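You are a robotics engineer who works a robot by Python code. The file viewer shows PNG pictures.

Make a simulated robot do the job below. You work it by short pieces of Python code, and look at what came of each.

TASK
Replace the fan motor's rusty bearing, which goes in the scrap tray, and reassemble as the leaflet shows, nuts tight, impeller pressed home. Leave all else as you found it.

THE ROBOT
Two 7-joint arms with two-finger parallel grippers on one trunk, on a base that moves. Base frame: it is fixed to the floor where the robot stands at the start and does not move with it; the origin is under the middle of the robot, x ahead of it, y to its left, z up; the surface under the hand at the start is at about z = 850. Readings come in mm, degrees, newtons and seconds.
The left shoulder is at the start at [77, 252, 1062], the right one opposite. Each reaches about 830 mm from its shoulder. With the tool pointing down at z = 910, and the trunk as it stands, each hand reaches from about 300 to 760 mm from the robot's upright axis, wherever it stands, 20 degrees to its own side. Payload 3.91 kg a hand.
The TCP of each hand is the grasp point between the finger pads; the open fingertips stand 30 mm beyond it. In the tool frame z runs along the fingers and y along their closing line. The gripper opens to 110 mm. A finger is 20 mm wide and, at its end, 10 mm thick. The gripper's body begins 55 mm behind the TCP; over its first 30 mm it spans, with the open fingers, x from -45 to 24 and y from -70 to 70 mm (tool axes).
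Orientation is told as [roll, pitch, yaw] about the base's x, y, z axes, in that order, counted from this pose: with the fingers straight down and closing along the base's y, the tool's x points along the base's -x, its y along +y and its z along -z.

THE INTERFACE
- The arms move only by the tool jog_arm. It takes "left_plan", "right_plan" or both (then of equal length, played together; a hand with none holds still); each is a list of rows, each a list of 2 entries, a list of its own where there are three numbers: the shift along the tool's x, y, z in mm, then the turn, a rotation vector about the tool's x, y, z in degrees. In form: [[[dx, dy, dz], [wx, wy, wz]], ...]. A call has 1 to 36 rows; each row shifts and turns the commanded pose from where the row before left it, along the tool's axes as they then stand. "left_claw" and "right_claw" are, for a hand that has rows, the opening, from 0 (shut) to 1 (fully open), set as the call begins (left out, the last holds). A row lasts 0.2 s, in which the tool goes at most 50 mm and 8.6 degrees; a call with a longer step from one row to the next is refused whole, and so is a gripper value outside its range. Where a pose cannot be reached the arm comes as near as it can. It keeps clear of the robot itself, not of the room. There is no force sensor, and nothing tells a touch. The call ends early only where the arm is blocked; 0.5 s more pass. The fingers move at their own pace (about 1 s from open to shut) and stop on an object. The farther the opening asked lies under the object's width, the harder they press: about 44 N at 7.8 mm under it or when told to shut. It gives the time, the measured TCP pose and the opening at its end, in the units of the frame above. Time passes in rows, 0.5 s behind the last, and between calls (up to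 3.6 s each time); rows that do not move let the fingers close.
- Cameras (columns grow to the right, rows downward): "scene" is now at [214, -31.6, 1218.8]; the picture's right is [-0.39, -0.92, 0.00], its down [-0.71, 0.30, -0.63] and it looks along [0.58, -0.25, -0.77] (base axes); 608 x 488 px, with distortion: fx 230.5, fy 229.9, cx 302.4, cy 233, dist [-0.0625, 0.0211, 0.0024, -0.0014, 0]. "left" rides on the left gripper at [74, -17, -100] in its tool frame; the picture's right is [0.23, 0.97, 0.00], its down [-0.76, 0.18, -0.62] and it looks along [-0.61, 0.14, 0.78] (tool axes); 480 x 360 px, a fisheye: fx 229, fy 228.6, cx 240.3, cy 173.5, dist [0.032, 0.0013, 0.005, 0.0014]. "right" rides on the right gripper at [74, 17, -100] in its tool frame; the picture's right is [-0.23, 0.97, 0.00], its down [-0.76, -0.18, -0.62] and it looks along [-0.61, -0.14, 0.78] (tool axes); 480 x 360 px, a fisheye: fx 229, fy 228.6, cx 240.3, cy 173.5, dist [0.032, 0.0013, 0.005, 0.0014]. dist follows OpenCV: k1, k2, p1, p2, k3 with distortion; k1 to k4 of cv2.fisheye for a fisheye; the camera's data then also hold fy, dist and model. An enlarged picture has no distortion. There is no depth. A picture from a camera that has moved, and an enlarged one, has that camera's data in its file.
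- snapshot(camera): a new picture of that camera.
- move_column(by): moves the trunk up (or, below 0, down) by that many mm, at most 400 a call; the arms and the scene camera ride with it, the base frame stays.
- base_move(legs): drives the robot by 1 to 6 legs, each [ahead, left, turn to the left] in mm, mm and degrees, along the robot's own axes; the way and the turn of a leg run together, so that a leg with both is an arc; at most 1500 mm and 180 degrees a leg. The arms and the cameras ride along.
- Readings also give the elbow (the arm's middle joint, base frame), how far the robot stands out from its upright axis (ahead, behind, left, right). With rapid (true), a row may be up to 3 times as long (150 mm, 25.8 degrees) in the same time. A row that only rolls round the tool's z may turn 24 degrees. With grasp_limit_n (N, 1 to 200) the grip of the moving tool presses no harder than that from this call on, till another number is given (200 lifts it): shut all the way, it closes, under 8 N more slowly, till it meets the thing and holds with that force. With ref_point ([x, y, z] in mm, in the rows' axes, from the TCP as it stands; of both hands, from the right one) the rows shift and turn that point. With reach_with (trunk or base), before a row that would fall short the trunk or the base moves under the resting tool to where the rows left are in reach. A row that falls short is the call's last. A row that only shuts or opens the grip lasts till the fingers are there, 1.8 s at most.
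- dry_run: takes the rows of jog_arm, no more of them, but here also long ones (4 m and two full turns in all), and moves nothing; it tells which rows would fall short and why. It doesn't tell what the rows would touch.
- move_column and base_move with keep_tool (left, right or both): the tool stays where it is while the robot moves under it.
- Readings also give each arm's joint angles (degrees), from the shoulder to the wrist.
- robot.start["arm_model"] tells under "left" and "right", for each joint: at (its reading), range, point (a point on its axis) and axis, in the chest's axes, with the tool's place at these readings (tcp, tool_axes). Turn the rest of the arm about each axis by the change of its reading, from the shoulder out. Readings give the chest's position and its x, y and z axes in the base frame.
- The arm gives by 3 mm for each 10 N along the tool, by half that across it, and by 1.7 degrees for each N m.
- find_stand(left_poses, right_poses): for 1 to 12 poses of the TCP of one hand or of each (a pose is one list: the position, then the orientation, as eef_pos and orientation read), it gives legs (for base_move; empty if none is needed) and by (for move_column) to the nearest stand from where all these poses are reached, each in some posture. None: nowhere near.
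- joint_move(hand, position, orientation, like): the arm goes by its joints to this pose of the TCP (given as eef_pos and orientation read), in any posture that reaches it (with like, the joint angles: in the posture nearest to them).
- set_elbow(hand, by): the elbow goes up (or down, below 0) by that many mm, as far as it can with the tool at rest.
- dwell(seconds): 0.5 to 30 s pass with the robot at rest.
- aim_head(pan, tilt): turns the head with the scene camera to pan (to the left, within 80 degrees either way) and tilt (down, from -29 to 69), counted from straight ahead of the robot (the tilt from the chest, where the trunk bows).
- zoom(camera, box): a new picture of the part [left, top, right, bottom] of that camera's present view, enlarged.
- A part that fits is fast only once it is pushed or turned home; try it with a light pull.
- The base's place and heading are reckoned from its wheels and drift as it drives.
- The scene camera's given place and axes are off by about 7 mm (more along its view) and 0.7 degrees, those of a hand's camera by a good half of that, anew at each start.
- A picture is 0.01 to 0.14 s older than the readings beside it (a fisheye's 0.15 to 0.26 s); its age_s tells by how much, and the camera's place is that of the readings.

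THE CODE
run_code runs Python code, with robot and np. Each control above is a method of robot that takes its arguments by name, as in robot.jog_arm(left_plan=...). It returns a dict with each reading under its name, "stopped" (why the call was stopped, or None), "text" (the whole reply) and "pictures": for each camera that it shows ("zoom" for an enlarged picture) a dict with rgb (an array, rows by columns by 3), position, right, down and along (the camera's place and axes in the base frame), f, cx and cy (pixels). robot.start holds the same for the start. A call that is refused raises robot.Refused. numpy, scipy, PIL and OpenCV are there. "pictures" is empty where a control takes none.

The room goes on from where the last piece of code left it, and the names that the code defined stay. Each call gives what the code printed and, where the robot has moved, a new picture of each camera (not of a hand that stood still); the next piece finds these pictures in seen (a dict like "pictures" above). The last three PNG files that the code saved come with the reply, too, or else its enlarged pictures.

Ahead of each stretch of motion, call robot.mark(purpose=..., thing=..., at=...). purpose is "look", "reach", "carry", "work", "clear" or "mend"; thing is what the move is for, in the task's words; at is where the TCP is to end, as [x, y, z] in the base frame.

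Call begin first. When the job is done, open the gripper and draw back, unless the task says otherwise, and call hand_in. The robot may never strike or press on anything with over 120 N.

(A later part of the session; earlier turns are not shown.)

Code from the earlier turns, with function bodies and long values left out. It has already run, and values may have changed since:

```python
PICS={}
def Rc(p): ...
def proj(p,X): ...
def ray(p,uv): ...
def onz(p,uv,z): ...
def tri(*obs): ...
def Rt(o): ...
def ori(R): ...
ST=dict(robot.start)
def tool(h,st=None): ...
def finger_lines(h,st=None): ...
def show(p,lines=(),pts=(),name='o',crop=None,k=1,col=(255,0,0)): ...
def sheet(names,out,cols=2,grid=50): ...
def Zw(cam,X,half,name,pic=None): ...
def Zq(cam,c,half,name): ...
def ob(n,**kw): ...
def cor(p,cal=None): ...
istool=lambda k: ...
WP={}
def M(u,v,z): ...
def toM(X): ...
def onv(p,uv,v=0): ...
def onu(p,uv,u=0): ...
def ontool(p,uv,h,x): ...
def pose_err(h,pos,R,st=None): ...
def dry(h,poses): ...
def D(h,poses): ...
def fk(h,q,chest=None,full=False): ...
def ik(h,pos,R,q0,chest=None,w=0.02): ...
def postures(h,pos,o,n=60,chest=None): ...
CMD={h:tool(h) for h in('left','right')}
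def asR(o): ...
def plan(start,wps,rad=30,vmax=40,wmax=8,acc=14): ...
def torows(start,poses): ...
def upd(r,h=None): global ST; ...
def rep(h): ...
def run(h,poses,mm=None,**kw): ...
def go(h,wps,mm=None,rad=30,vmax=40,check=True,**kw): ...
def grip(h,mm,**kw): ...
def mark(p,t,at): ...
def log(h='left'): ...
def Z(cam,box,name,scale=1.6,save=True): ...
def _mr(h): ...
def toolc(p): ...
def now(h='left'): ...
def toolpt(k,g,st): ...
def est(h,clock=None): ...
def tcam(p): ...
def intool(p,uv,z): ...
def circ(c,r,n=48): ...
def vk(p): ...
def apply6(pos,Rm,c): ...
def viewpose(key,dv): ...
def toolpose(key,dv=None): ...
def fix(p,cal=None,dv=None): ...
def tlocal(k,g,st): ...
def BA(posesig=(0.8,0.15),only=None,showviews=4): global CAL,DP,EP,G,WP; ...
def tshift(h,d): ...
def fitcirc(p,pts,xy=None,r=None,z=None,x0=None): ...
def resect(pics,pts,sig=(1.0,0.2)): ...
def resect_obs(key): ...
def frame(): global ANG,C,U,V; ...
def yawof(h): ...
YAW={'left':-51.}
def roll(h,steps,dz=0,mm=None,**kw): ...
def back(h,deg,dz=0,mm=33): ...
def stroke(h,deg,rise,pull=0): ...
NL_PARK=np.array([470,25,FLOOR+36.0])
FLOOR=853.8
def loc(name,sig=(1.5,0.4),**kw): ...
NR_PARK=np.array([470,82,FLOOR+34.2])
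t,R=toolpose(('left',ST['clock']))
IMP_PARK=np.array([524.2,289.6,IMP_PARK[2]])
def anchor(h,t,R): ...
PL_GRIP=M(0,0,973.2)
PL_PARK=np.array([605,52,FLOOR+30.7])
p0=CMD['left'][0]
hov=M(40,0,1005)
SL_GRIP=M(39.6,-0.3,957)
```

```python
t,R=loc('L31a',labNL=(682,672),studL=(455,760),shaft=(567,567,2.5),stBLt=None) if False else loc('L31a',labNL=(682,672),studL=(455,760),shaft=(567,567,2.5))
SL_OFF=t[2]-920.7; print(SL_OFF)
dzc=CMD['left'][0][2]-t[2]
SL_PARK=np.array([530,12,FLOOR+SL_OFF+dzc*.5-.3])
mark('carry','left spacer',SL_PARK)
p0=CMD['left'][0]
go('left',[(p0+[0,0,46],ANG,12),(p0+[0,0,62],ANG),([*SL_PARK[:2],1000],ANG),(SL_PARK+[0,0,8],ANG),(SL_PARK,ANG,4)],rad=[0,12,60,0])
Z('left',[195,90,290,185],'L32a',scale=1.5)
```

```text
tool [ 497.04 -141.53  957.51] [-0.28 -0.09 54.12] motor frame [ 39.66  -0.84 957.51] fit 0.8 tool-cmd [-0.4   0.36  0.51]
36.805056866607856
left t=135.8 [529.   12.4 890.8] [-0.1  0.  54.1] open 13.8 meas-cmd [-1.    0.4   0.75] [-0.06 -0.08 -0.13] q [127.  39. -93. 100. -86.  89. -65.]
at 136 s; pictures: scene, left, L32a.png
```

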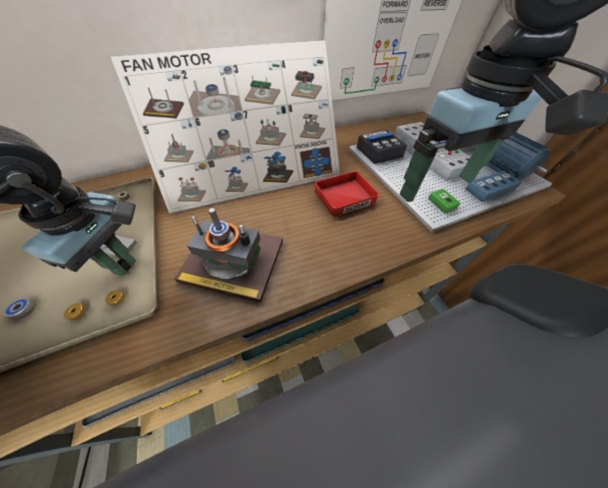

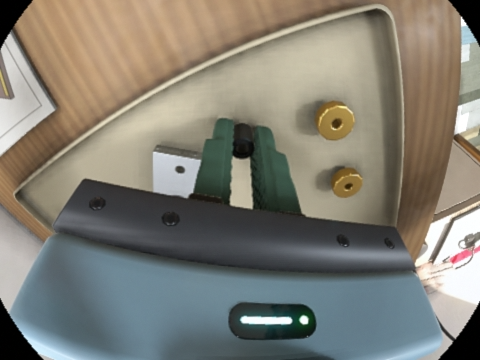

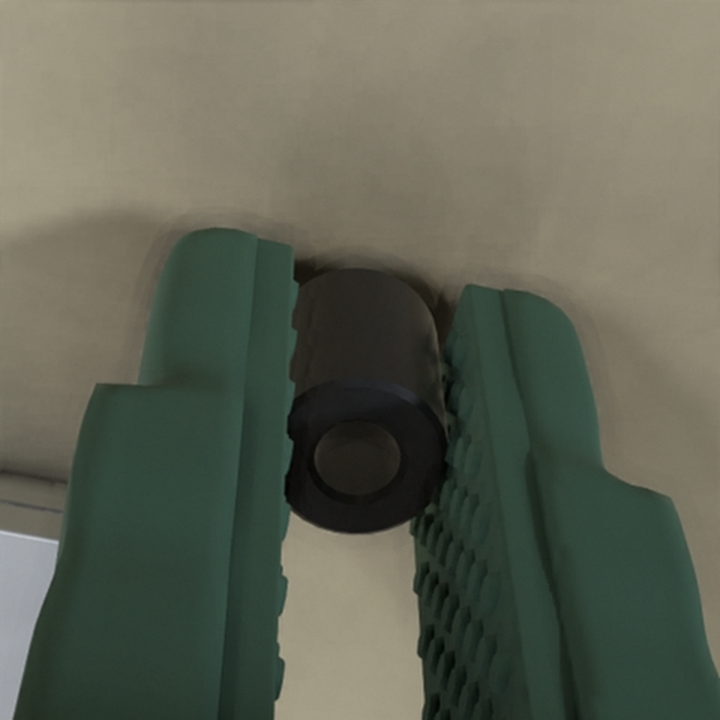

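```python
mark('clear','left spacer',SL_PARK)
grip('left',28)
Z('left',[195,90,290,185],'L32',scale=1.5)
SR_GRIP=M(-39.8,0.3,956.5)
mark('reach','right spacer',SR_GRIP)
go('left',[(SL_PARK+[0,0,30],ANG),([*SL_PARK[:2],1030],ANG),([*SR_GRIP[:2],1040],ANG),(SR_GRIP+[0,0,25],ANG),(SR_GRIP,ANG,14)],rad=[0,55,25,0])
Z('left',[150,20,340,210],'L33a',scale=2)
grip('left',0)
Z('left',[195,90,290,185],'L33',scale=1.5)
```

```text
left t=136.4 [529.   12.4 890.8] [-0.1  0.  54.1] open 28.7 meas-cmd [-1.    0.4   0.75] [-0.06 -0.08 -0.13] q [127.  39. -93. 100. -86.  89. -65.]
left t=139.8 [ 451.4 -204.4  954.7] [ 0.   0.  54.1] open 28.7 meas-cmd [-0.12  2.26 -1.8 ] [ 0.    0.   -0.13] q [136.   8. -91.  95. -76.  90. -40.]
left t=140.4 [ 451.2 -204.5  954.9] [-0.1  0.  54.1] open 13.6 meas-cmd [-0.32  2.16 -1.6 ] [-0.06 -0.08 -0.13] q [136.   8. -91.  95. -76.  90. -40.]
at 140 s; pictures: scene, left, L32.png, L33a.png, L33.png
```

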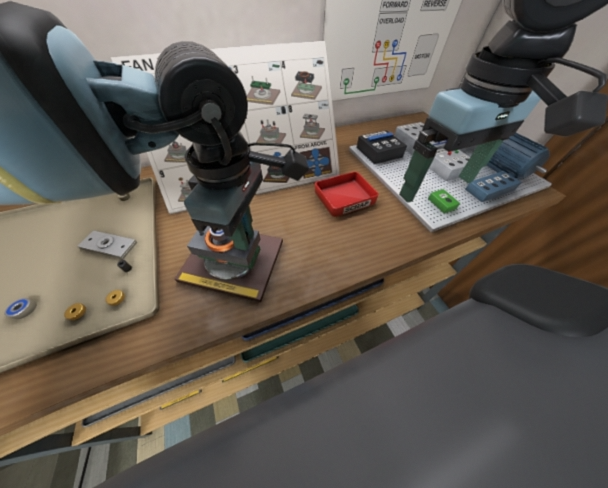

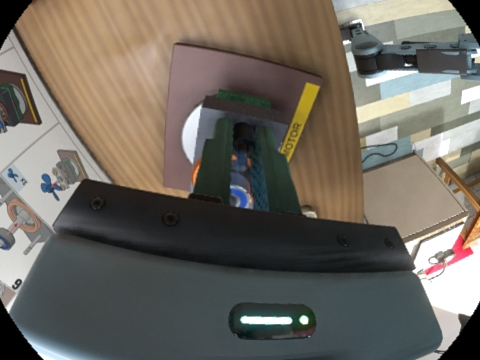

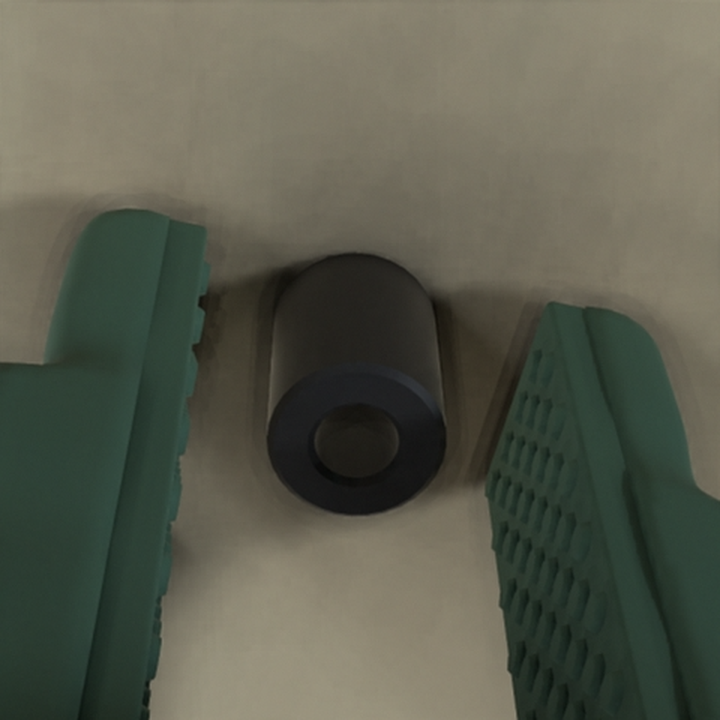

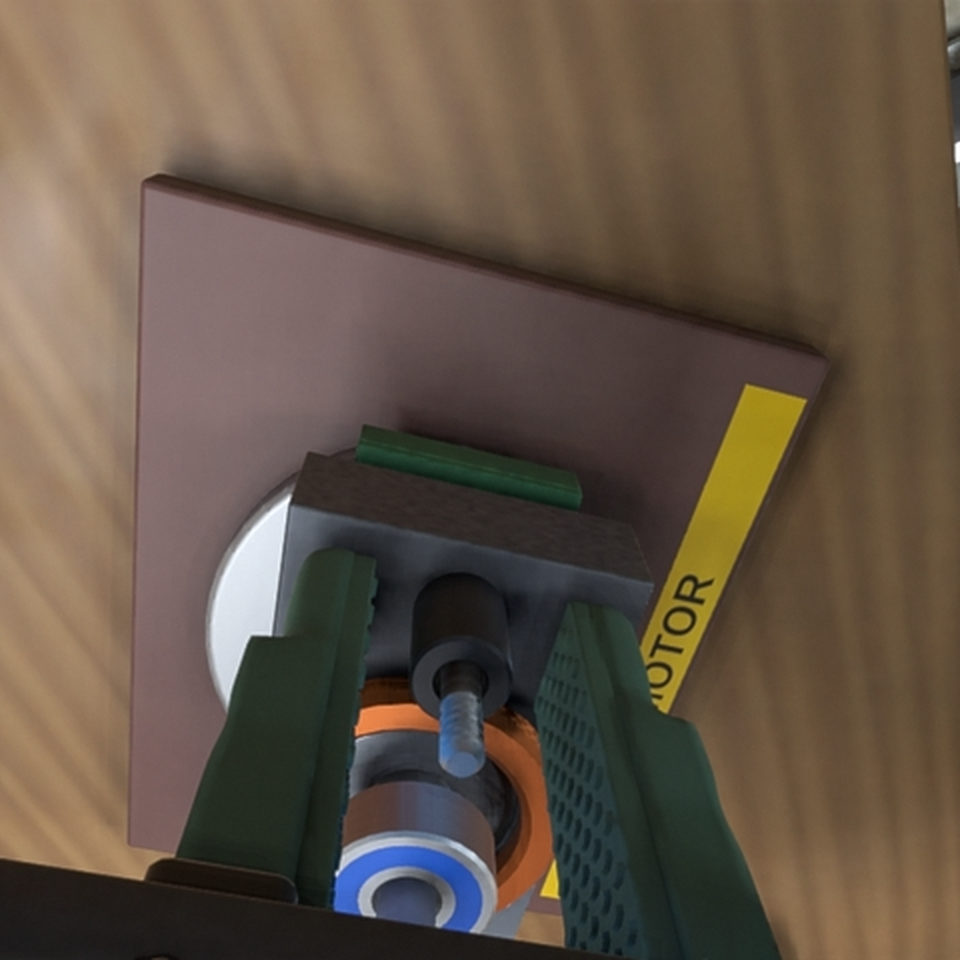

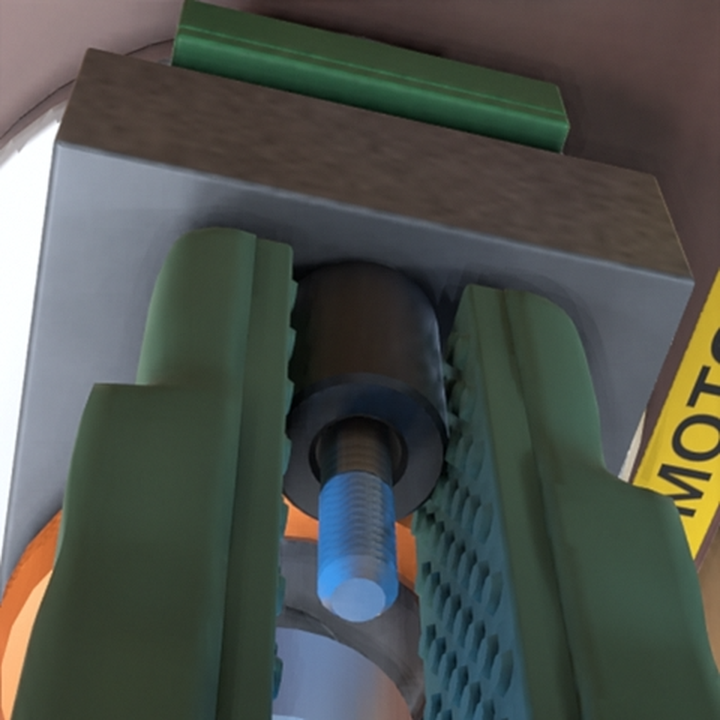

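```python
t,R=loc('L33a',labNR=(807,400),labFR=(746,384),studR=(461,760),stBRt=(290,505,2),stFRt=(653,585,2))
FLOOR=851.8
SR_OFF=t[2]-920.7; print(SR_OFF)
SR_PARK=np.array([530,72,FLOOR+SR_OFF+(CMD['left'][0][2]-t[2])*.5-.3])
mark('carry','right spacer',SR_PARK)
p0=CMD['left'][0]
go('left',[(p0+[0,0,46],ANG,12),(p0+[0,0,92],ANG),([*SR_PARK[:2],1040],ANG),(SR_PARK+[0,0,8],ANG),(SR_PARK,ANG,4)],rad=[0,14,70,0])
Z('left',[195,90,290,185],'L34a',scale=1.5)
mark('clear','right spacer',SR_PARK)
grip('left',28)
Z('left',[195,90,290,185],'L34',scale=1.5);Z('scene',[175,195,265,267],'S34',scale=2)
```

```text
tool [ 451.49 -205.06  955.49] [-0.11  0.09 54.2 ] motor frame [-38.52  -0.66 955.49] fit 1.1 tool-cmd [-0.03  1.6  -1.01]
34.79470064161819
left t=144.6 [530.8  74.1 889.1] [-0.1  0.  54.1] open 13.6 meas-cmd [0.8 2.1 2.3] [-0.06 -0.08 -0.13] q [126.  47. -93. 101. -87.  90. -72.]
left t=145.2 [530.3  73.8 886.3] [-0.1 -0.1 54.1] open 27.5 meas-cmd [ 0.3  1.8 -0.5] [ 0.02 -0.14 -0.13] q [126.  47. -93. 101. -87.  89. -72.]
at 145 s; pictures: scene, left, L34a.png, L34.png, S34.png
```

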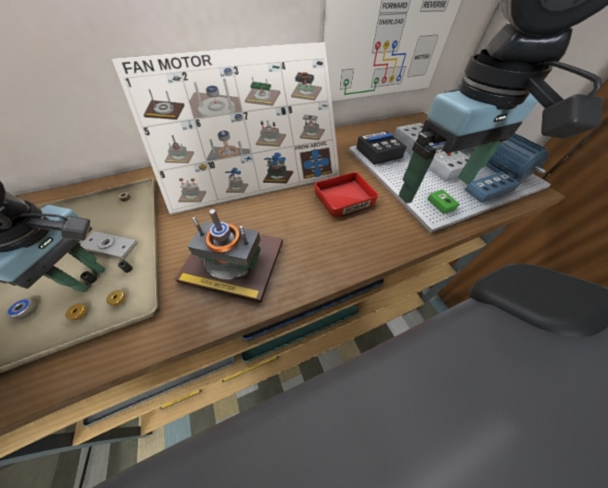

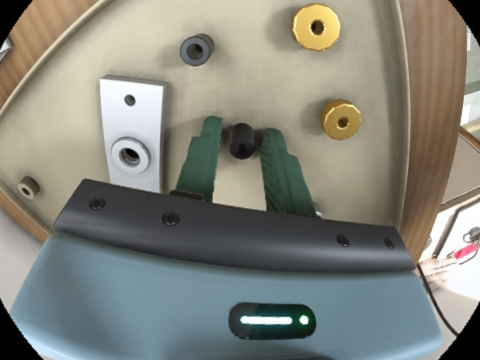

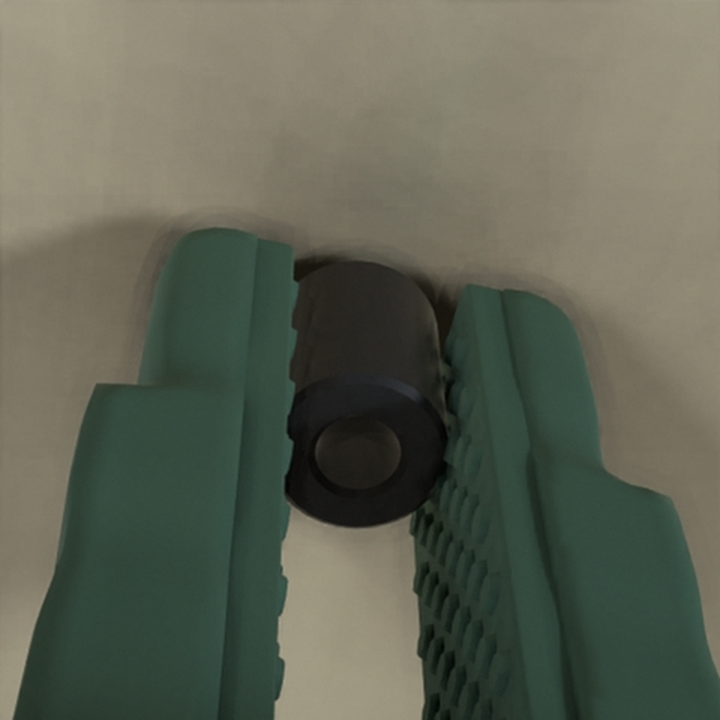

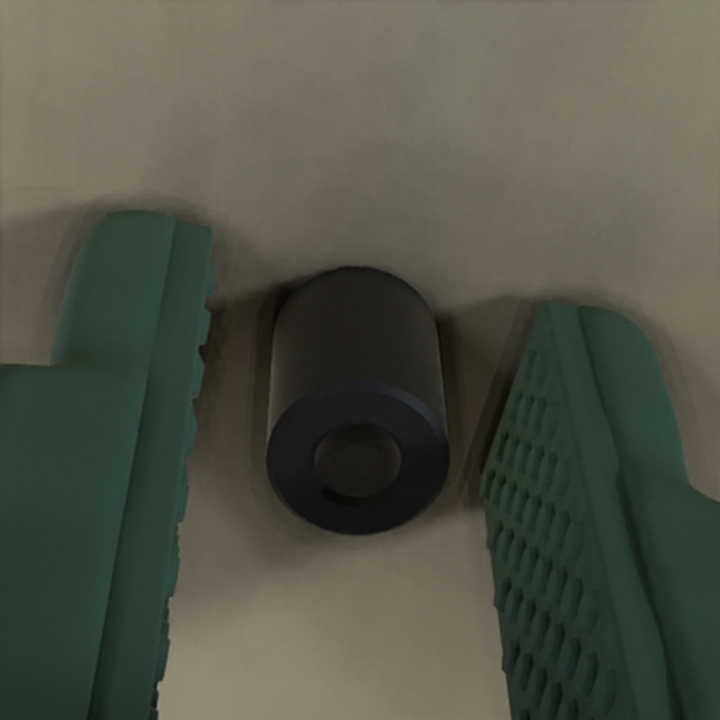

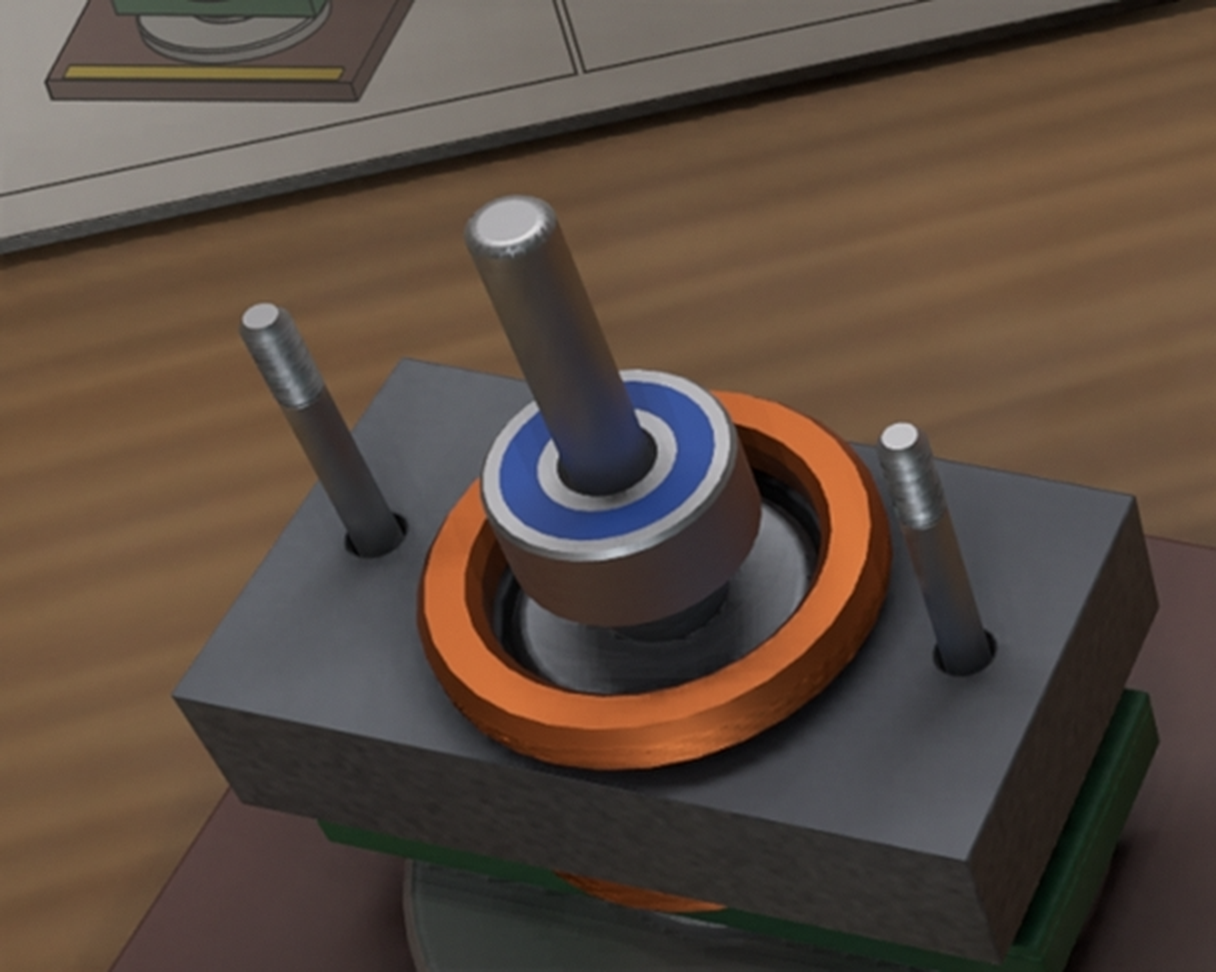

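```python
so=WP['sock']; print(so)
for y in (54,0,-36,90):
    D('left',[([530,72,1000],[0,0,54]),([so[0],so[1],1020],[0,0,y]),([so[0],so[1],975],[0,0,y])])
for x in (730,710,690):
    D('left',[([530,72,1000],[0,0,54]),([x,so[1],1020],[0,0,54]),([x,so[1],975],[0,0,54])])
print(robot.find_stand(left_poses=[[so[0],so[1],1020,0,0,54],[so[0],so[1],975,0,0,54],[474,-174,1100,0,0,54]])['text'])
print(ST['stands out'],ST['chest position'],ST['trunk travel left (down, up)'])
```

```text
[750.46  32.26 864.77]
left ([np.float64(750.4638891072531), np.float64(32.26386949145461), 975], [0, 0, 54]) -> left hand would fall short: row 2, 3 (row 2: the arm is stretched; short by 49.0 mm and 0.0 degrees; no clear posture reaches the last pose from here; it does with the base 100.0 mm ahead and 0.0 to the left; it does with the tool turned by [5.0, -30.0, 0.0] degrees about the base axes; with reach_with the robot looks for a plac
left ([np.float64(750.4638891072531), np.float64(32.26386949145461), 975], [0, 0, 0]) -> left hand would fall short: row 2, 3 (row 2: the arm is stretched; short by 51.0 mm and 13.0 degrees; no clear posture reaches the last pose from here; it does with the base 100.0 mm ahead and 0.0 to the left; it does with the tool turned by [0.0, -30.0, 0.0] degrees about the base axes; with reach_with the robot looks for a pla
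left ([np.float64(750.4638891072531), np.float64(32.26386949145461), 975], [0, 0, -36]) -> left hand would fall short: row 2, 3 (row 2: joint 7 at its end (1 is at the shoulder); short by 60.0 mm and 23.0 degrees; no clear posture reaches the last pose from here; it does with the base 100.0 mm ahead and 0.0 to the left; it does with the tool turned by [5.0, -30.0, 0.0] degrees about the base axes; with reach_with the 
left ([np.float64(750.4638891072531), np.float64(32.26386949145461), 975], [0, 0, 90]) -> left hand would fall short: row 2, 3 (row 2: the arm is stretched; short by 49.0 mm and 7.0 degrees; no clear posture reaches the last pose from here; it does with the base 100.0 mm ahead and 0.0 to the left; it does with the tool turned by [0.0, -30.0, 0.0] degrees about the base axes; with reach_with the robot looks for a plac
left ([730, np.float64(32.26386949145461), 975], [0, 0, 54]) -> left hand would fall short: row 2, 3 (row 2: the arm is stretched; short by 31.0 mm and 0.0 degrees; no clear posture reaches the last pose from here; it does with the base 100.0 mm ahead and 0.0 to the left; it does with the tool turned by [-18.0, -24.0, 0.0] degrees about the base axes; with reach_with the robot looks for a pl
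left ([710, np.float64(32.26386949145461), 975], [0, 0, 54]) -> left hand would fall short: row 2 (row 2: the arm is stretched; short by 9.0 mm and 0.0 degrees; another posture of the arm reaches the last pose; with reach_with the robot looks for a place from which the rows are in reach)
left ([690, np.float64(32.26386949145461), 975], [0, 0, 54]) -> every row is in reach
legs: [[75.0, 0.0, 0.0], [0.0, 0.0, -30.0]]
by: 0.0
[590.0, 311.0, 544.0, 601.0] [60.1, -173.2, 1072.8] [-324.0, 191.0]
at 145 s; pictures: scene
```

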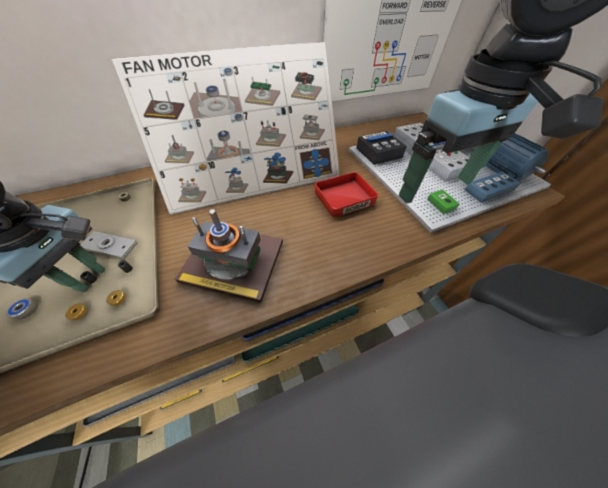

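```python
q0=np.array(ST['right_joint angles']); print(q0,ST['right_eef_pos'])
for tgt in ([430,-330,1090],[450,-260,1090],[474,-174,1080]):
    q1,e=ik('right',np.array(tgt,float),Rt([0,0,54]),np.array([140,25,-88,92,110,-95,15.]))
    print(tgt,q1.round(0),round(e,2))
    for s in np.linspace(0,1,9):
        P,R,pts=fk('right',q0+s*(q1-q0),full=True); print('   ',P.round(0),ori(R).round(0),'elbow',pts[3].round(0))
Sc=fix(dict(robot.snapshot(camera='scene')['pictures']['scene'],cam='scene',st=ST))
n=np.cross(WP['lfnut']-WP['lf9'],np.array([624,-479,863.4])-WP['lf9']); n/=np.linalg.norm(n)
for uv in [(112,58),(325,43),(339,172),(170,213)]:
    d=ray(Sc,uv); print('leaflet',Sc['position']+d*((WP['lf9']-Sc['position'])@n)/(d@n))
```

```text
[ 21.5 123.8  27.9 125.6 125.2 -81.9  44.7] [376.4, -496.4, 1034.2]
[430, -330, 1090] [ 149.   38.  -84.  108.  118. -104.   21.] 0.0
    [ 376. -495. 1034.] [-0.  0.  0.] elbow [ 141. -694. 1251.]
    [ 370. -542. 1042.] [ 9. -3. -6.] elbow [  95. -728. 1201.]
    [ 370. -562. 1033.] [18. -4. -7.] elbow [  81. -750. 1140.]
    [ 381. -552. 1021.] [27. -5. -3.] elbow [ 100. -758. 1082.]
    [ 400. -518. 1017.] [32. -7.  6.] elbow [ 147. -752. 1044.]
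    [ 419. -467. 1025.] [32. -9. 18.] elbow [ 209. -731. 1036.]
    [ 430. -412. 1044.] [ 26. -10.  32.] elbow [ 269. -699. 1063.]
    [ 432. -363. 1066.] [14. -7. 45.] elbow [ 312. -657. 1118.]
    [ 430. -330. 1090.] [ 0.  0. 54.] elbow [ 326. -607. 1192.]
[450, -260, 1090] [ 149.   26.  -85.   99.  117. -102.   23.] 0.0
    [ 376. -495. 1034.] [-0.  0.  0.] elbow [ 141. -694. 1251.]
    [ 376. -545. 1041.] [11. -3. -7.] elbow [  96. -732. 1193.]
    [ 382. -564. 1029.] [22. -4. -9.] elbow [  87. -754. 1123.]
    [ 401. -548. 1015.] [32. -4. -5.] elbow [ 116. -757. 1060.]
    [ 428. -503. 1011.] [38. -6.  5.] elbow [ 175. -743. 1023.]
    [ 450. -437. 1023.] [37. -9. 18.] elbow [ 246. -711. 1021.]
    [ 459. -366. 1045.] [ 30. -10.  32.] elbow [ 310. -665. 1057.]
    [ 456. -304. 1069.] [17. -7. 46.] elbow [ 351. -608. 1123.]
    [ 450. -260. 1090.] [ 0. -0. 54.] elbow [ 356. -544. 1204.]
[474, -174, 1080] [ 147.   11.  -86.   85.  114. -100.   23.] 0.0
    [ 376. -495. 1034.] [-0.  0.  0.] elbow [ 141. -694. 1251.]
    [ 384. -550. 1040.] [13. -3. -9.] elbow [  97. -736. 1183.]
    [ 398. -571. 1023.] [ 26.  -3. -12.] elbow [  95. -756. 1103.]
    [ 428. -549. 1003.] [38. -3. -7.] elbow [ 135. -753. 1034.]
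    [ 465. -489.  998.] [44. -4.  3.] elbow [ 206. -727.  996.]
    [ 491. -402. 1013.] [44. -7. 17.] elbow [ 286. -680. 1001.]
    [ 498. -310. 1038.] [35. -8. 32.] elbow [ 352. -616. 1047.]
    [ 487. -230. 1062.] [20. -6. 46.] elbow [ 386. -541. 1122.]
    [ 474. -174. 1080.] [ 0. -0. 54.] elbow [ 378. -460. 1204.]
leaflet [ 808.84  -76.74 1113.42]
leaflet [ 775.02 -495.13 1112.08]
leaflet [ 626.76 -482.59  868.37]
leaflet [651.74 -68.61 855.86]
at 145 s; pictures: none, as the robot has not moved
```

```python
tgt=M(0,0,1075)
q1,e=ik('right',tgt,Rt([0,0,ANG]),np.array([147,11,-86,85,114,-100,23.]))
mark('reach','rotor',tgt)
r=robot.joint_move(hand='right',position=[float(x) for x in tgt],orientation=[0,0,float(ANG)],like=[float(x) for x in q1]); upd(r); print(r['text'])
CMD['right']=(tgt,Rt([0,0,ANG])); YAW['right']=ANG; rep('right'); rep('left')
Z('right',[160,0,330,170],'R35',scale=2.2);Z('scene',[150,165,290,305],'S35');
```

```text
Traceback (most recent call last):
  File "code61", line 5, in <module>
    r=robot.joint_move(hand='right',position=[float(x) for x in tgt],orientation=[0,0,float(ANG)],like=[float(x) for x in q1]); upd(r); print(r['text'])
Refused: it found no way there; nothing moved
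at 145 s; pictures: scene
```

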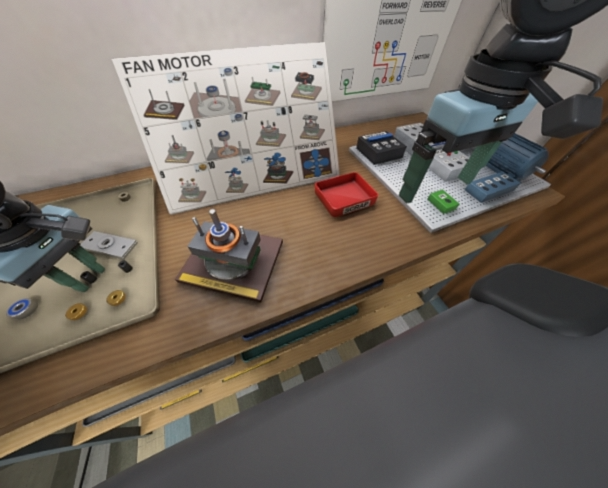

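```python
for tgt in ([455,-240,1090],[445,-290,1095],[430,-330,1090]):
    tgt=np.array(tgt,float)
    q1,e=ik('right',tgt,Rt([0,0,ANG]),np.array([147,25,-86,95,116,-101,23.]))
    mark('reach','rotor',tgt)
    try:
        r=robot.joint_move(hand='right',position=[float(x) for x in tgt],orientation=[0,0,float(ANG)],like=[float(x) for x in q1]); upd(r); print(r['text'])
        CMD['right']=(tgt,Rt([0,0,ANG])); YAW['right']=ANG; rep('right'); rep('left'); break
    except robot.Refused as ex: print(tgt,ex)
```

```text
[ 455. -240. 1090.] it found no way there; nothing moved
[ 445. -290. 1095.] it found no way there; nothing moved
clock: 150.5
left_eef_pos: [529.9, 73.5, 885.9]
left_orientation: [-0.1, -0.1, 54.1]
left_opening: 27.5
left_joint angles: [126.2, 47.1, -92.8, 101.0, -87.4, 89.5, -72.3]
left_elbow: [325.0, 304.4, 1075.1]
right_eef_pos: [430.6, -330.4, 1088.5]
right_orientation: [0.3, 0.0, 54.0]
right_opening: 109.9
right_joint angles: [145.7, 38.0, -79.6, 108.1, 116.5, -106.6, 22.0]
right_elbow: [332.3, -607.7, 1176.7]
trunk travel left (down, up): [-324.0, 191.0]
robot x, y, heading: [2.2, -171.5, 0.3]
stands out: [590.0, 312.0, 544.0, 501.0]
chest position: [61.4, -173.5, 1071.6]
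chest axes: [[0.8454, 0.0024, -0.5341], [-0.0029, 1.0, 0.0], [0.5341, 0.0016, 0.8454]]
head pan, tilt: [-22.8, 50.6]
right t=150.5 [ 430.6 -330.4 1088.5] [ 0.3  0.  54. ] open 109.9 meas-cmd [ 0.6 -0.4 -1.5] [ 0.18  0.24 -0.23] q [ 146.   38.  -80.  108.  116. -107.   22.]
left t=150.5 [529.9  73.5 885.9] [-0.1 -0.1 54.1] open 27.5 meas-cmd [-0.1  1.5 -0.9] [ 0.02 -0.14 -0.13] q [126.  47. -93. 101. -87.  90. -72.]
at 150 s; pictures: scene, right
```

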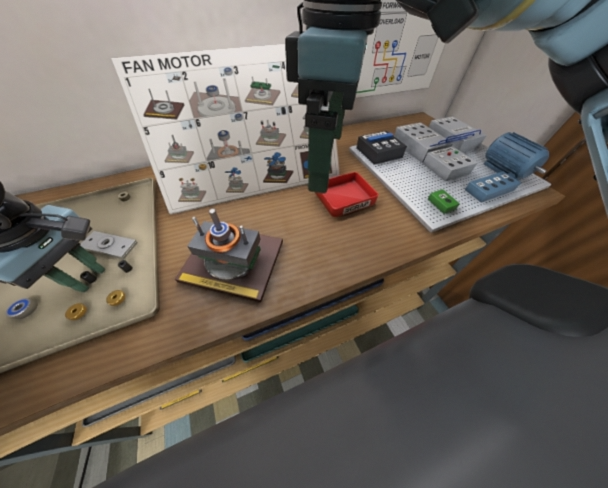

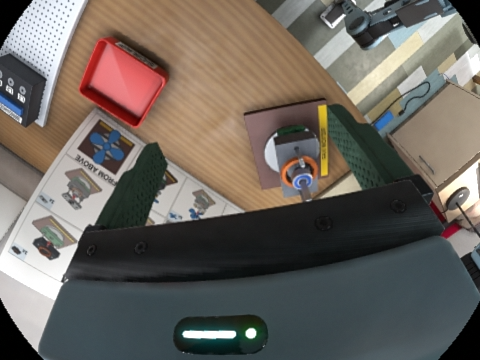

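```python
hov=M(0,0,1028)
mark('reach','rotor',hov)
go('right',[(hov+[0,0,40],ANG),(hov,ANG,15)],mm=28,rad=35)
Z('right',[160,0,330,170],'R35',scale=2.2);Z('scene',[150,120,300,305],'S35');
```

```text
right t=152.7 [ 475.5 -174.9 1028.8] [-0.2 -0.1 54.2] open 27.7 meas-cmd [ 0.96 -0.71  0.8 ] [-0.04 -0.22 -0.03] q [141.  13. -86.  90. 108. -97.  26.]
at 153 s; pictures: scene, right, R35.png, S35.png
```

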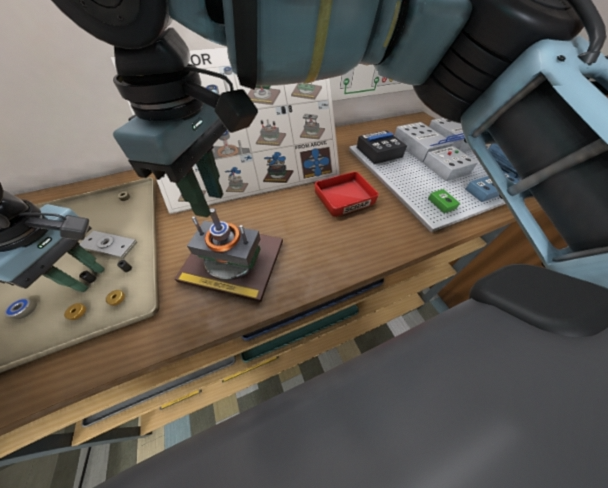

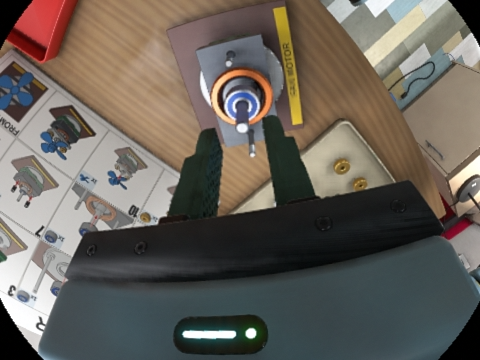

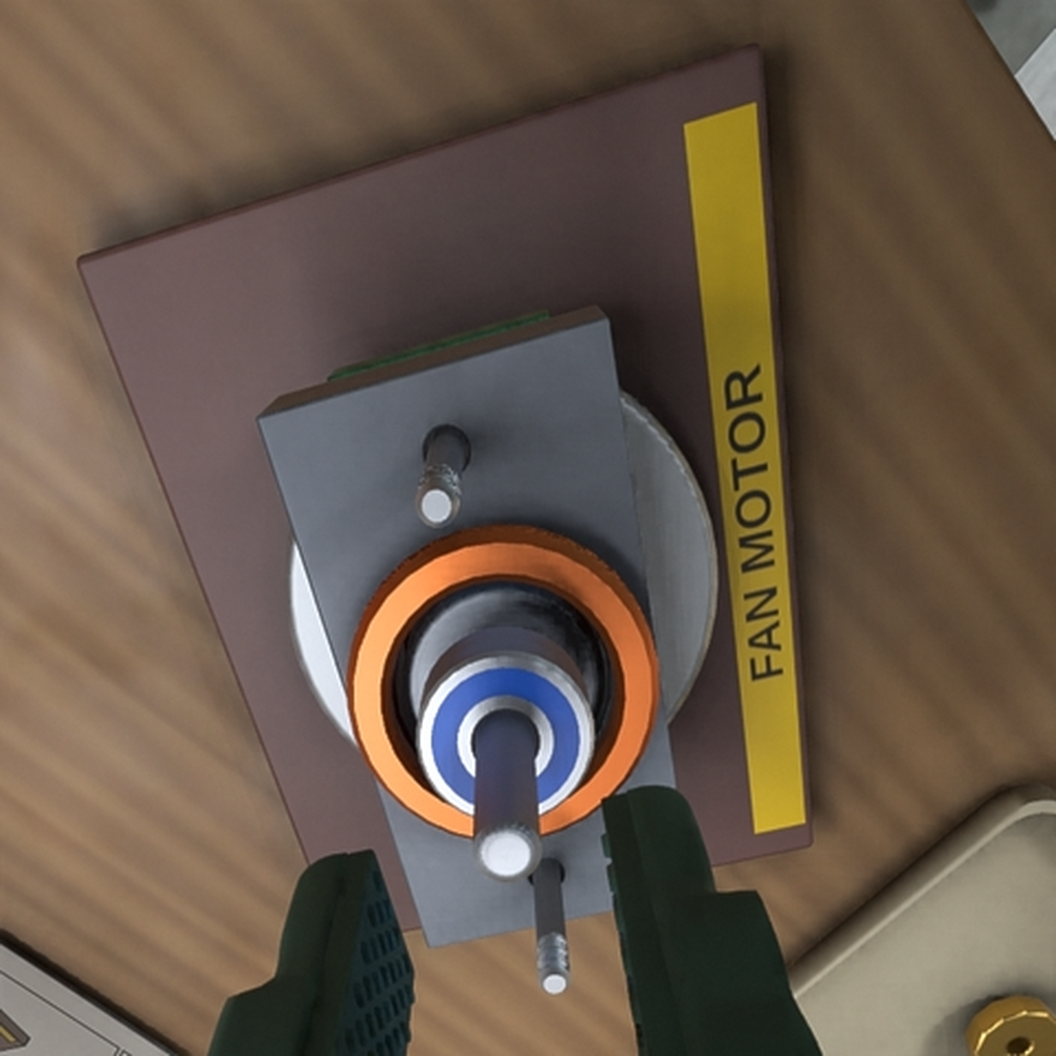

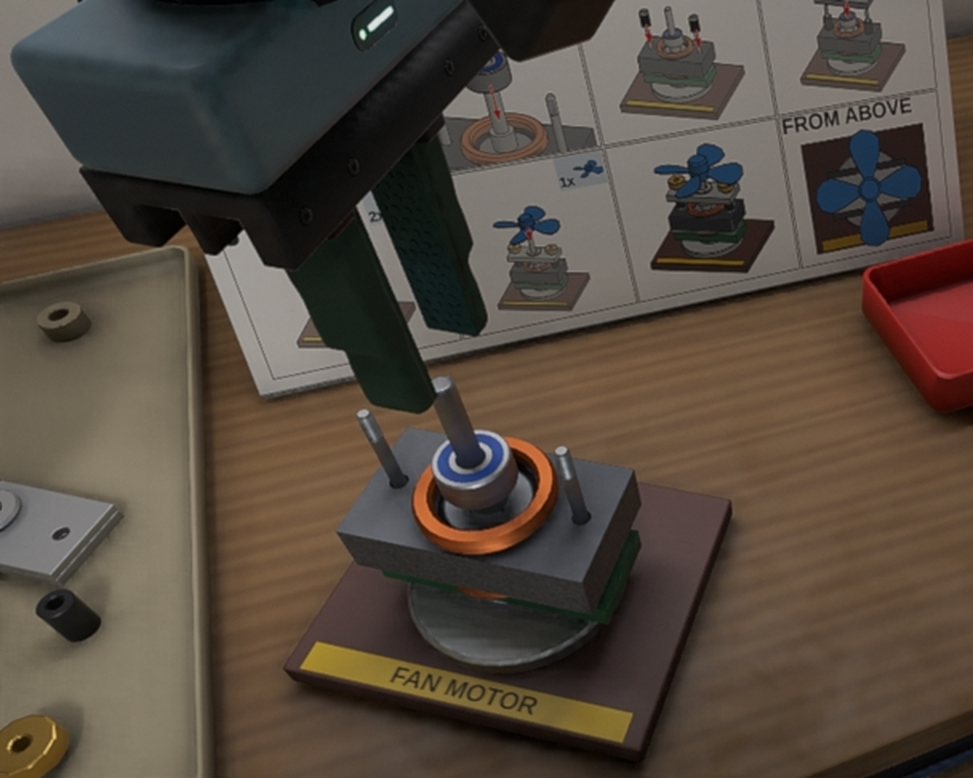

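```python
ob('R35',labNR=(756,102),labFR=(683,125),labNL=(806,824),labFL=(754,834),stFRt=(609,319,2),stBRt=(257,418,2),studR=(436,505,1.5),studL=(554,984,1.5),shaft=(506,853,2),Rt_mp=(373,850,2),Rt_pp=(602,798,2))
ob('S35',labNL=(300,670),labFL=(317,642),labNR=(623,743),labFR=(634,713),studL=(363,413),studR=(562,450),shaft=(442,383,1.5),sock=(59,314),lf9=(273,380),Rs_pb=(307,215),Rs_pa=(353,166),Rs_ma=(450,66),Rs_mb=(484,34,2),Rt_mp=(475,336,2))
BA(only=['studL','studR','shaft','nb','labNL'],showviews=3); frame()
t,R=toolpose(('right',ST['clock'])); print(toM(t),ori(R),'tool-cmd',t-CMD['right'][0], 'shaft in tool',R.T@(WP['shaft']-t))
q=fix(PICS['S34']); 
```

```text
scene [ 0.46  2.52 -8.08 -0.1   0.4  -0.2 ] +- [0.56 0.69 0.83 0.1  0.08 0.08]
left [-2.01  2.17  0.46  0.21  0.18  0.15] +- [0.12 0.37 0.52 0.08 0.06 0.05]
right [-1.91  3.19  5.44  0.1   0.03  0.22] +- [0.13 0.38 0.51 0.09 0.06 0.05]
G [ 23.28  25.2   45.92 -63.95   9.7    0.78  30.06] EP [-0.4   0.27 -0.03 -0.06 -0.   -0.01]
labNL [464.82 -78.18 862.91] [0.5  0.53 0.78]
nb [509.24 167.47 867.23] [0.84 1.14 1.11]
shaft [ 474.37 -173.93  986.58] [0.48 0.4  0.75]
studL [ 498.06 -141.51  961.06] [0.54 0.46 0.81]
studR [ 451.15 -206.37  961.26] [0.43 0.39 0.76]
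('scene', 119.9) [ 0.05  0.15 -0.05 -0.01  0.01  0.02] [ 214.95 -204.49 1218.24]
('right', 152.7) [-1.01 -1.51 -0.57  0.05  0.01 -0.01] [ 474.56 -174.29 1027.51] [-0.2  -0.11 54.06]
('scene', 152.7) [-0.23  0.46  0.06  0.05  0.01 -0.03] [ 215.1  -204.26 1216.47]
rms 1.0033048165631857
  bad L4b Lt_mp [-5.47  1.73]
[ 474.6  -173.88    0.  ] 54.230531975738465 [ 39.93   0.05 965.85] [-39.93  -0.05 965.74]
[  -0.35    0.21 1027.51] [-0.2  -0.11 54.06] tool-cmd [ 0.02 -0.1  -0.49] shaft in tool [-0.11  0.51 40.93]
at 153 s; pictures: none, as the robot has not moved
```

```python
ROT_GRIP=tshift('right',[-0.1,0.5,42.5]); print(ROT_GRIP)
mark('reach','rotor',ROT_GRIP)
go('right',[(ROT_GRIP,ANG)],vmax=18)
ANGR=CMD['right'][1].copy()
Z('right',[160,0,330,170],'R36a',scale=2.2,save=False)
grip('right',0)
Z('right',[160,0,330,190],'R36',scale=2.2);Z('scene',[150,120,300,305],'S36',save=False)
mark('carry','rotor',ROT_GRIP+[0,0,25])
go('right',[(ROT_GRIP+[0,0,25],ANGR)],vmax=6)
Z('right',[160,0,330,190],'R37',scale=2.2);Z('scene',[150,120,300,305],'S37');
```

```text
[ 474.19 -173.82  985.5 ]
right t=153.8 [ 473.9 -173.6  984.9] [-0.2 -0.1 54.2] open 27.7 meas-cmd [-0.29  0.22 -0.6 ] [-0.04 -0.22 -0.03] q [137.  13. -88.  94. 105. -94.  27.]
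right t=154.6 [ 474.  -173.7  985.1] [-0.2  0.  54. ] open 9.3 meas-cmd [-0.19  0.12 -0.4 ] [-0.12 -0.16 -0.23] q [137.  13. -88.  94. 105. -94.  27.]
right t=156.0 [ 474.3 -175.6 1010.3] [-0.1 -0.2 54.1] open 9.3 meas-cmd [ 0.11 -1.78 -0.2 ] [ 0.1  -0.2  -0.13] q [140.  13. -88.  92. 107. -96.  26.]
at 156 s; pictures: scene, right, R36.png, R37.png, S37.png
```

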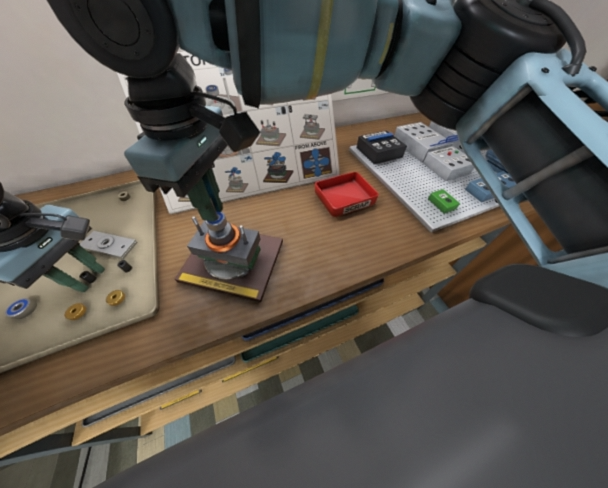

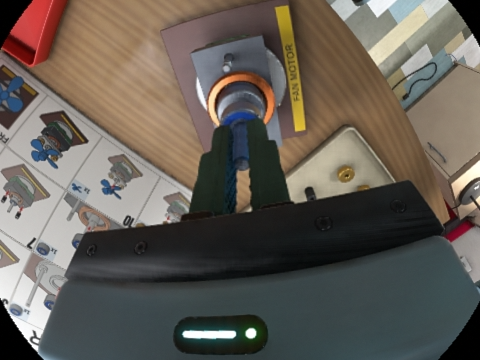

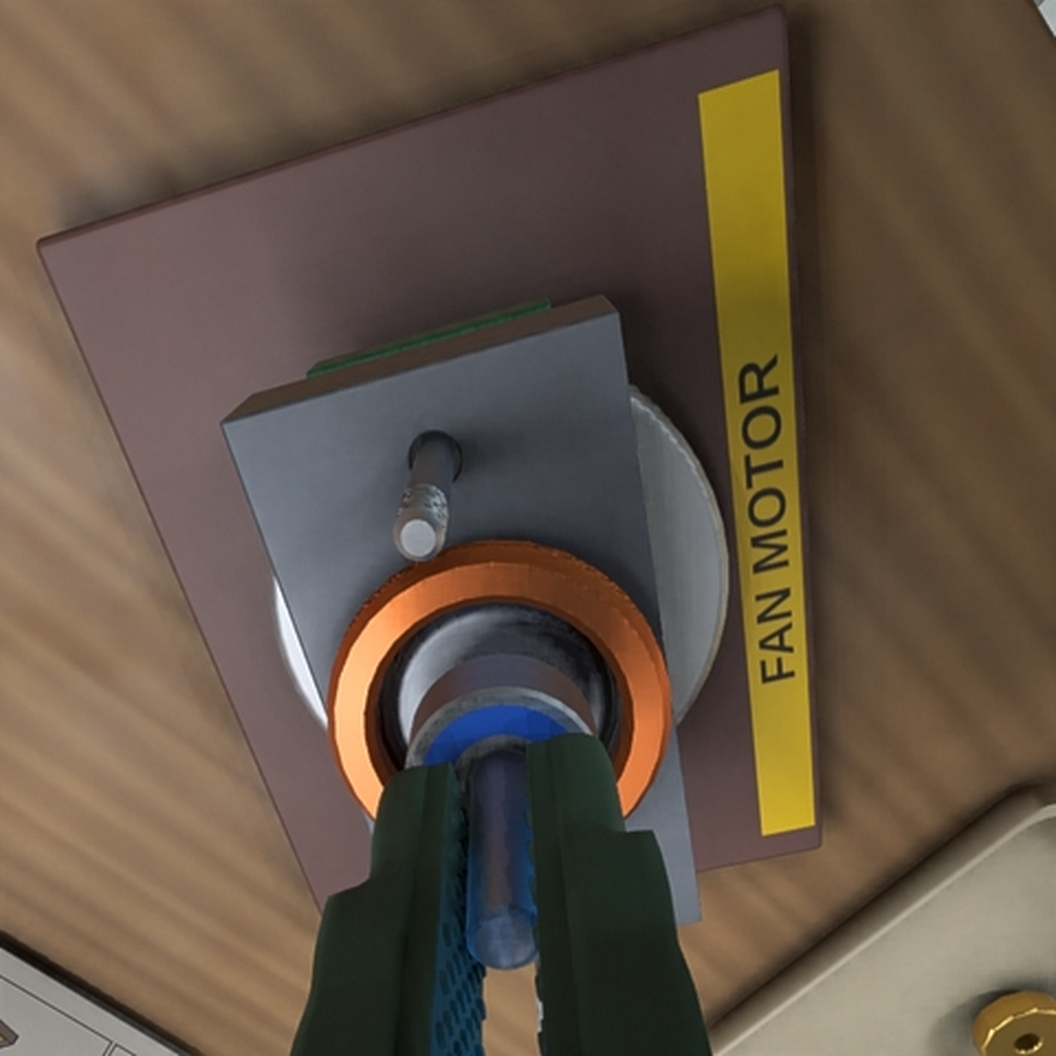

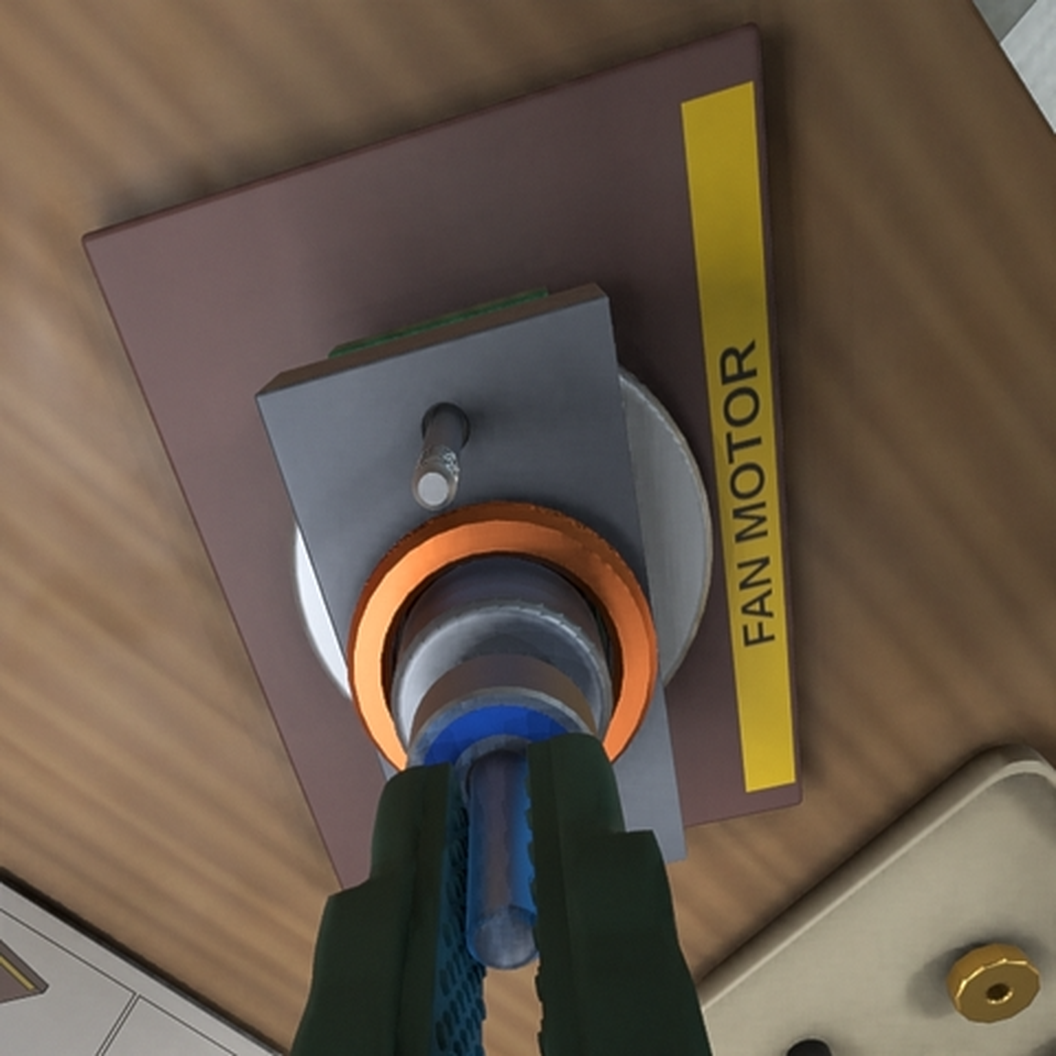

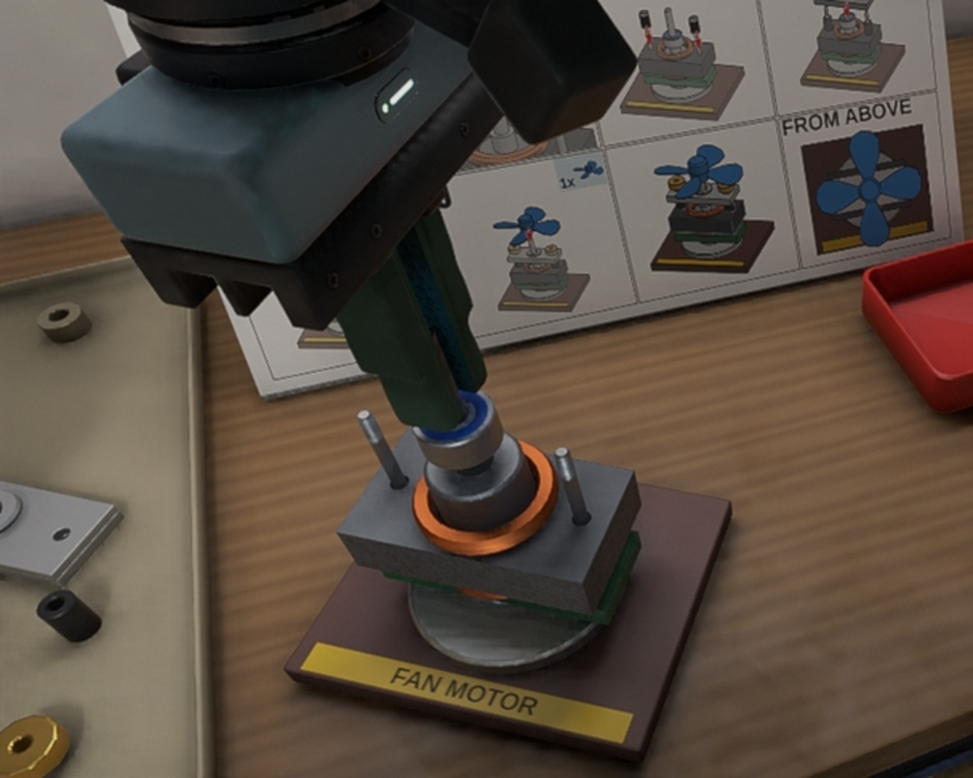

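```python
ROT_WAIT=np.array([455,-455,1085.])
mark('carry','rotor',ROT_WAIT)
go('right',[(ROT_GRIP+[0,0,72],ANGR,16),(ROT_GRIP+[0,0,118],ANGR),(ROT_WAIT,ANGR)],rad=[0,20],vmax=32)
Z('right',[160,0,330,190],'R38',scale=2.2,save=False);Z('scene',[330,60,450,210],'S38',scale=2)
hov=M(0,0,1005)
mark('reach','stator',hov)
go('left',[(SR_PARK+[0,0,30],ANG),([*SR_PARK[:2],1010],ANG),(hov+[0,0,12],ANG),(hov,ANG,10)],rad=[0,60,10],mm=None)
Z('left',[150,0,340,190],'L39',scale=2.2);Z('scene',[175,195,290,305],'S39',scale=2)
```

```text
right t=159.4 [ 453.6 -453.1 1085.2] [-0.1 -0.2 54.1] open 9.3 meas-cmd [-1.4  1.9  0.2] [ 0.1  -0.2  -0.13] q [ 148.   54.  -84.  106.  112. -110.    3.]
left t=162.4 [ 477.1 -173.1 1004.6] [ 0.  -0.1 54.1] open 27.5 meas-cmd [ 2.5   0.78 -0.4 ] [ 0.08 -0.06 -0.13] q [138.  12. -87.  91. -74.  96. -46.]
at 162 s; pictures: scene, right, left, S38.png, L39.png, S39.png
```

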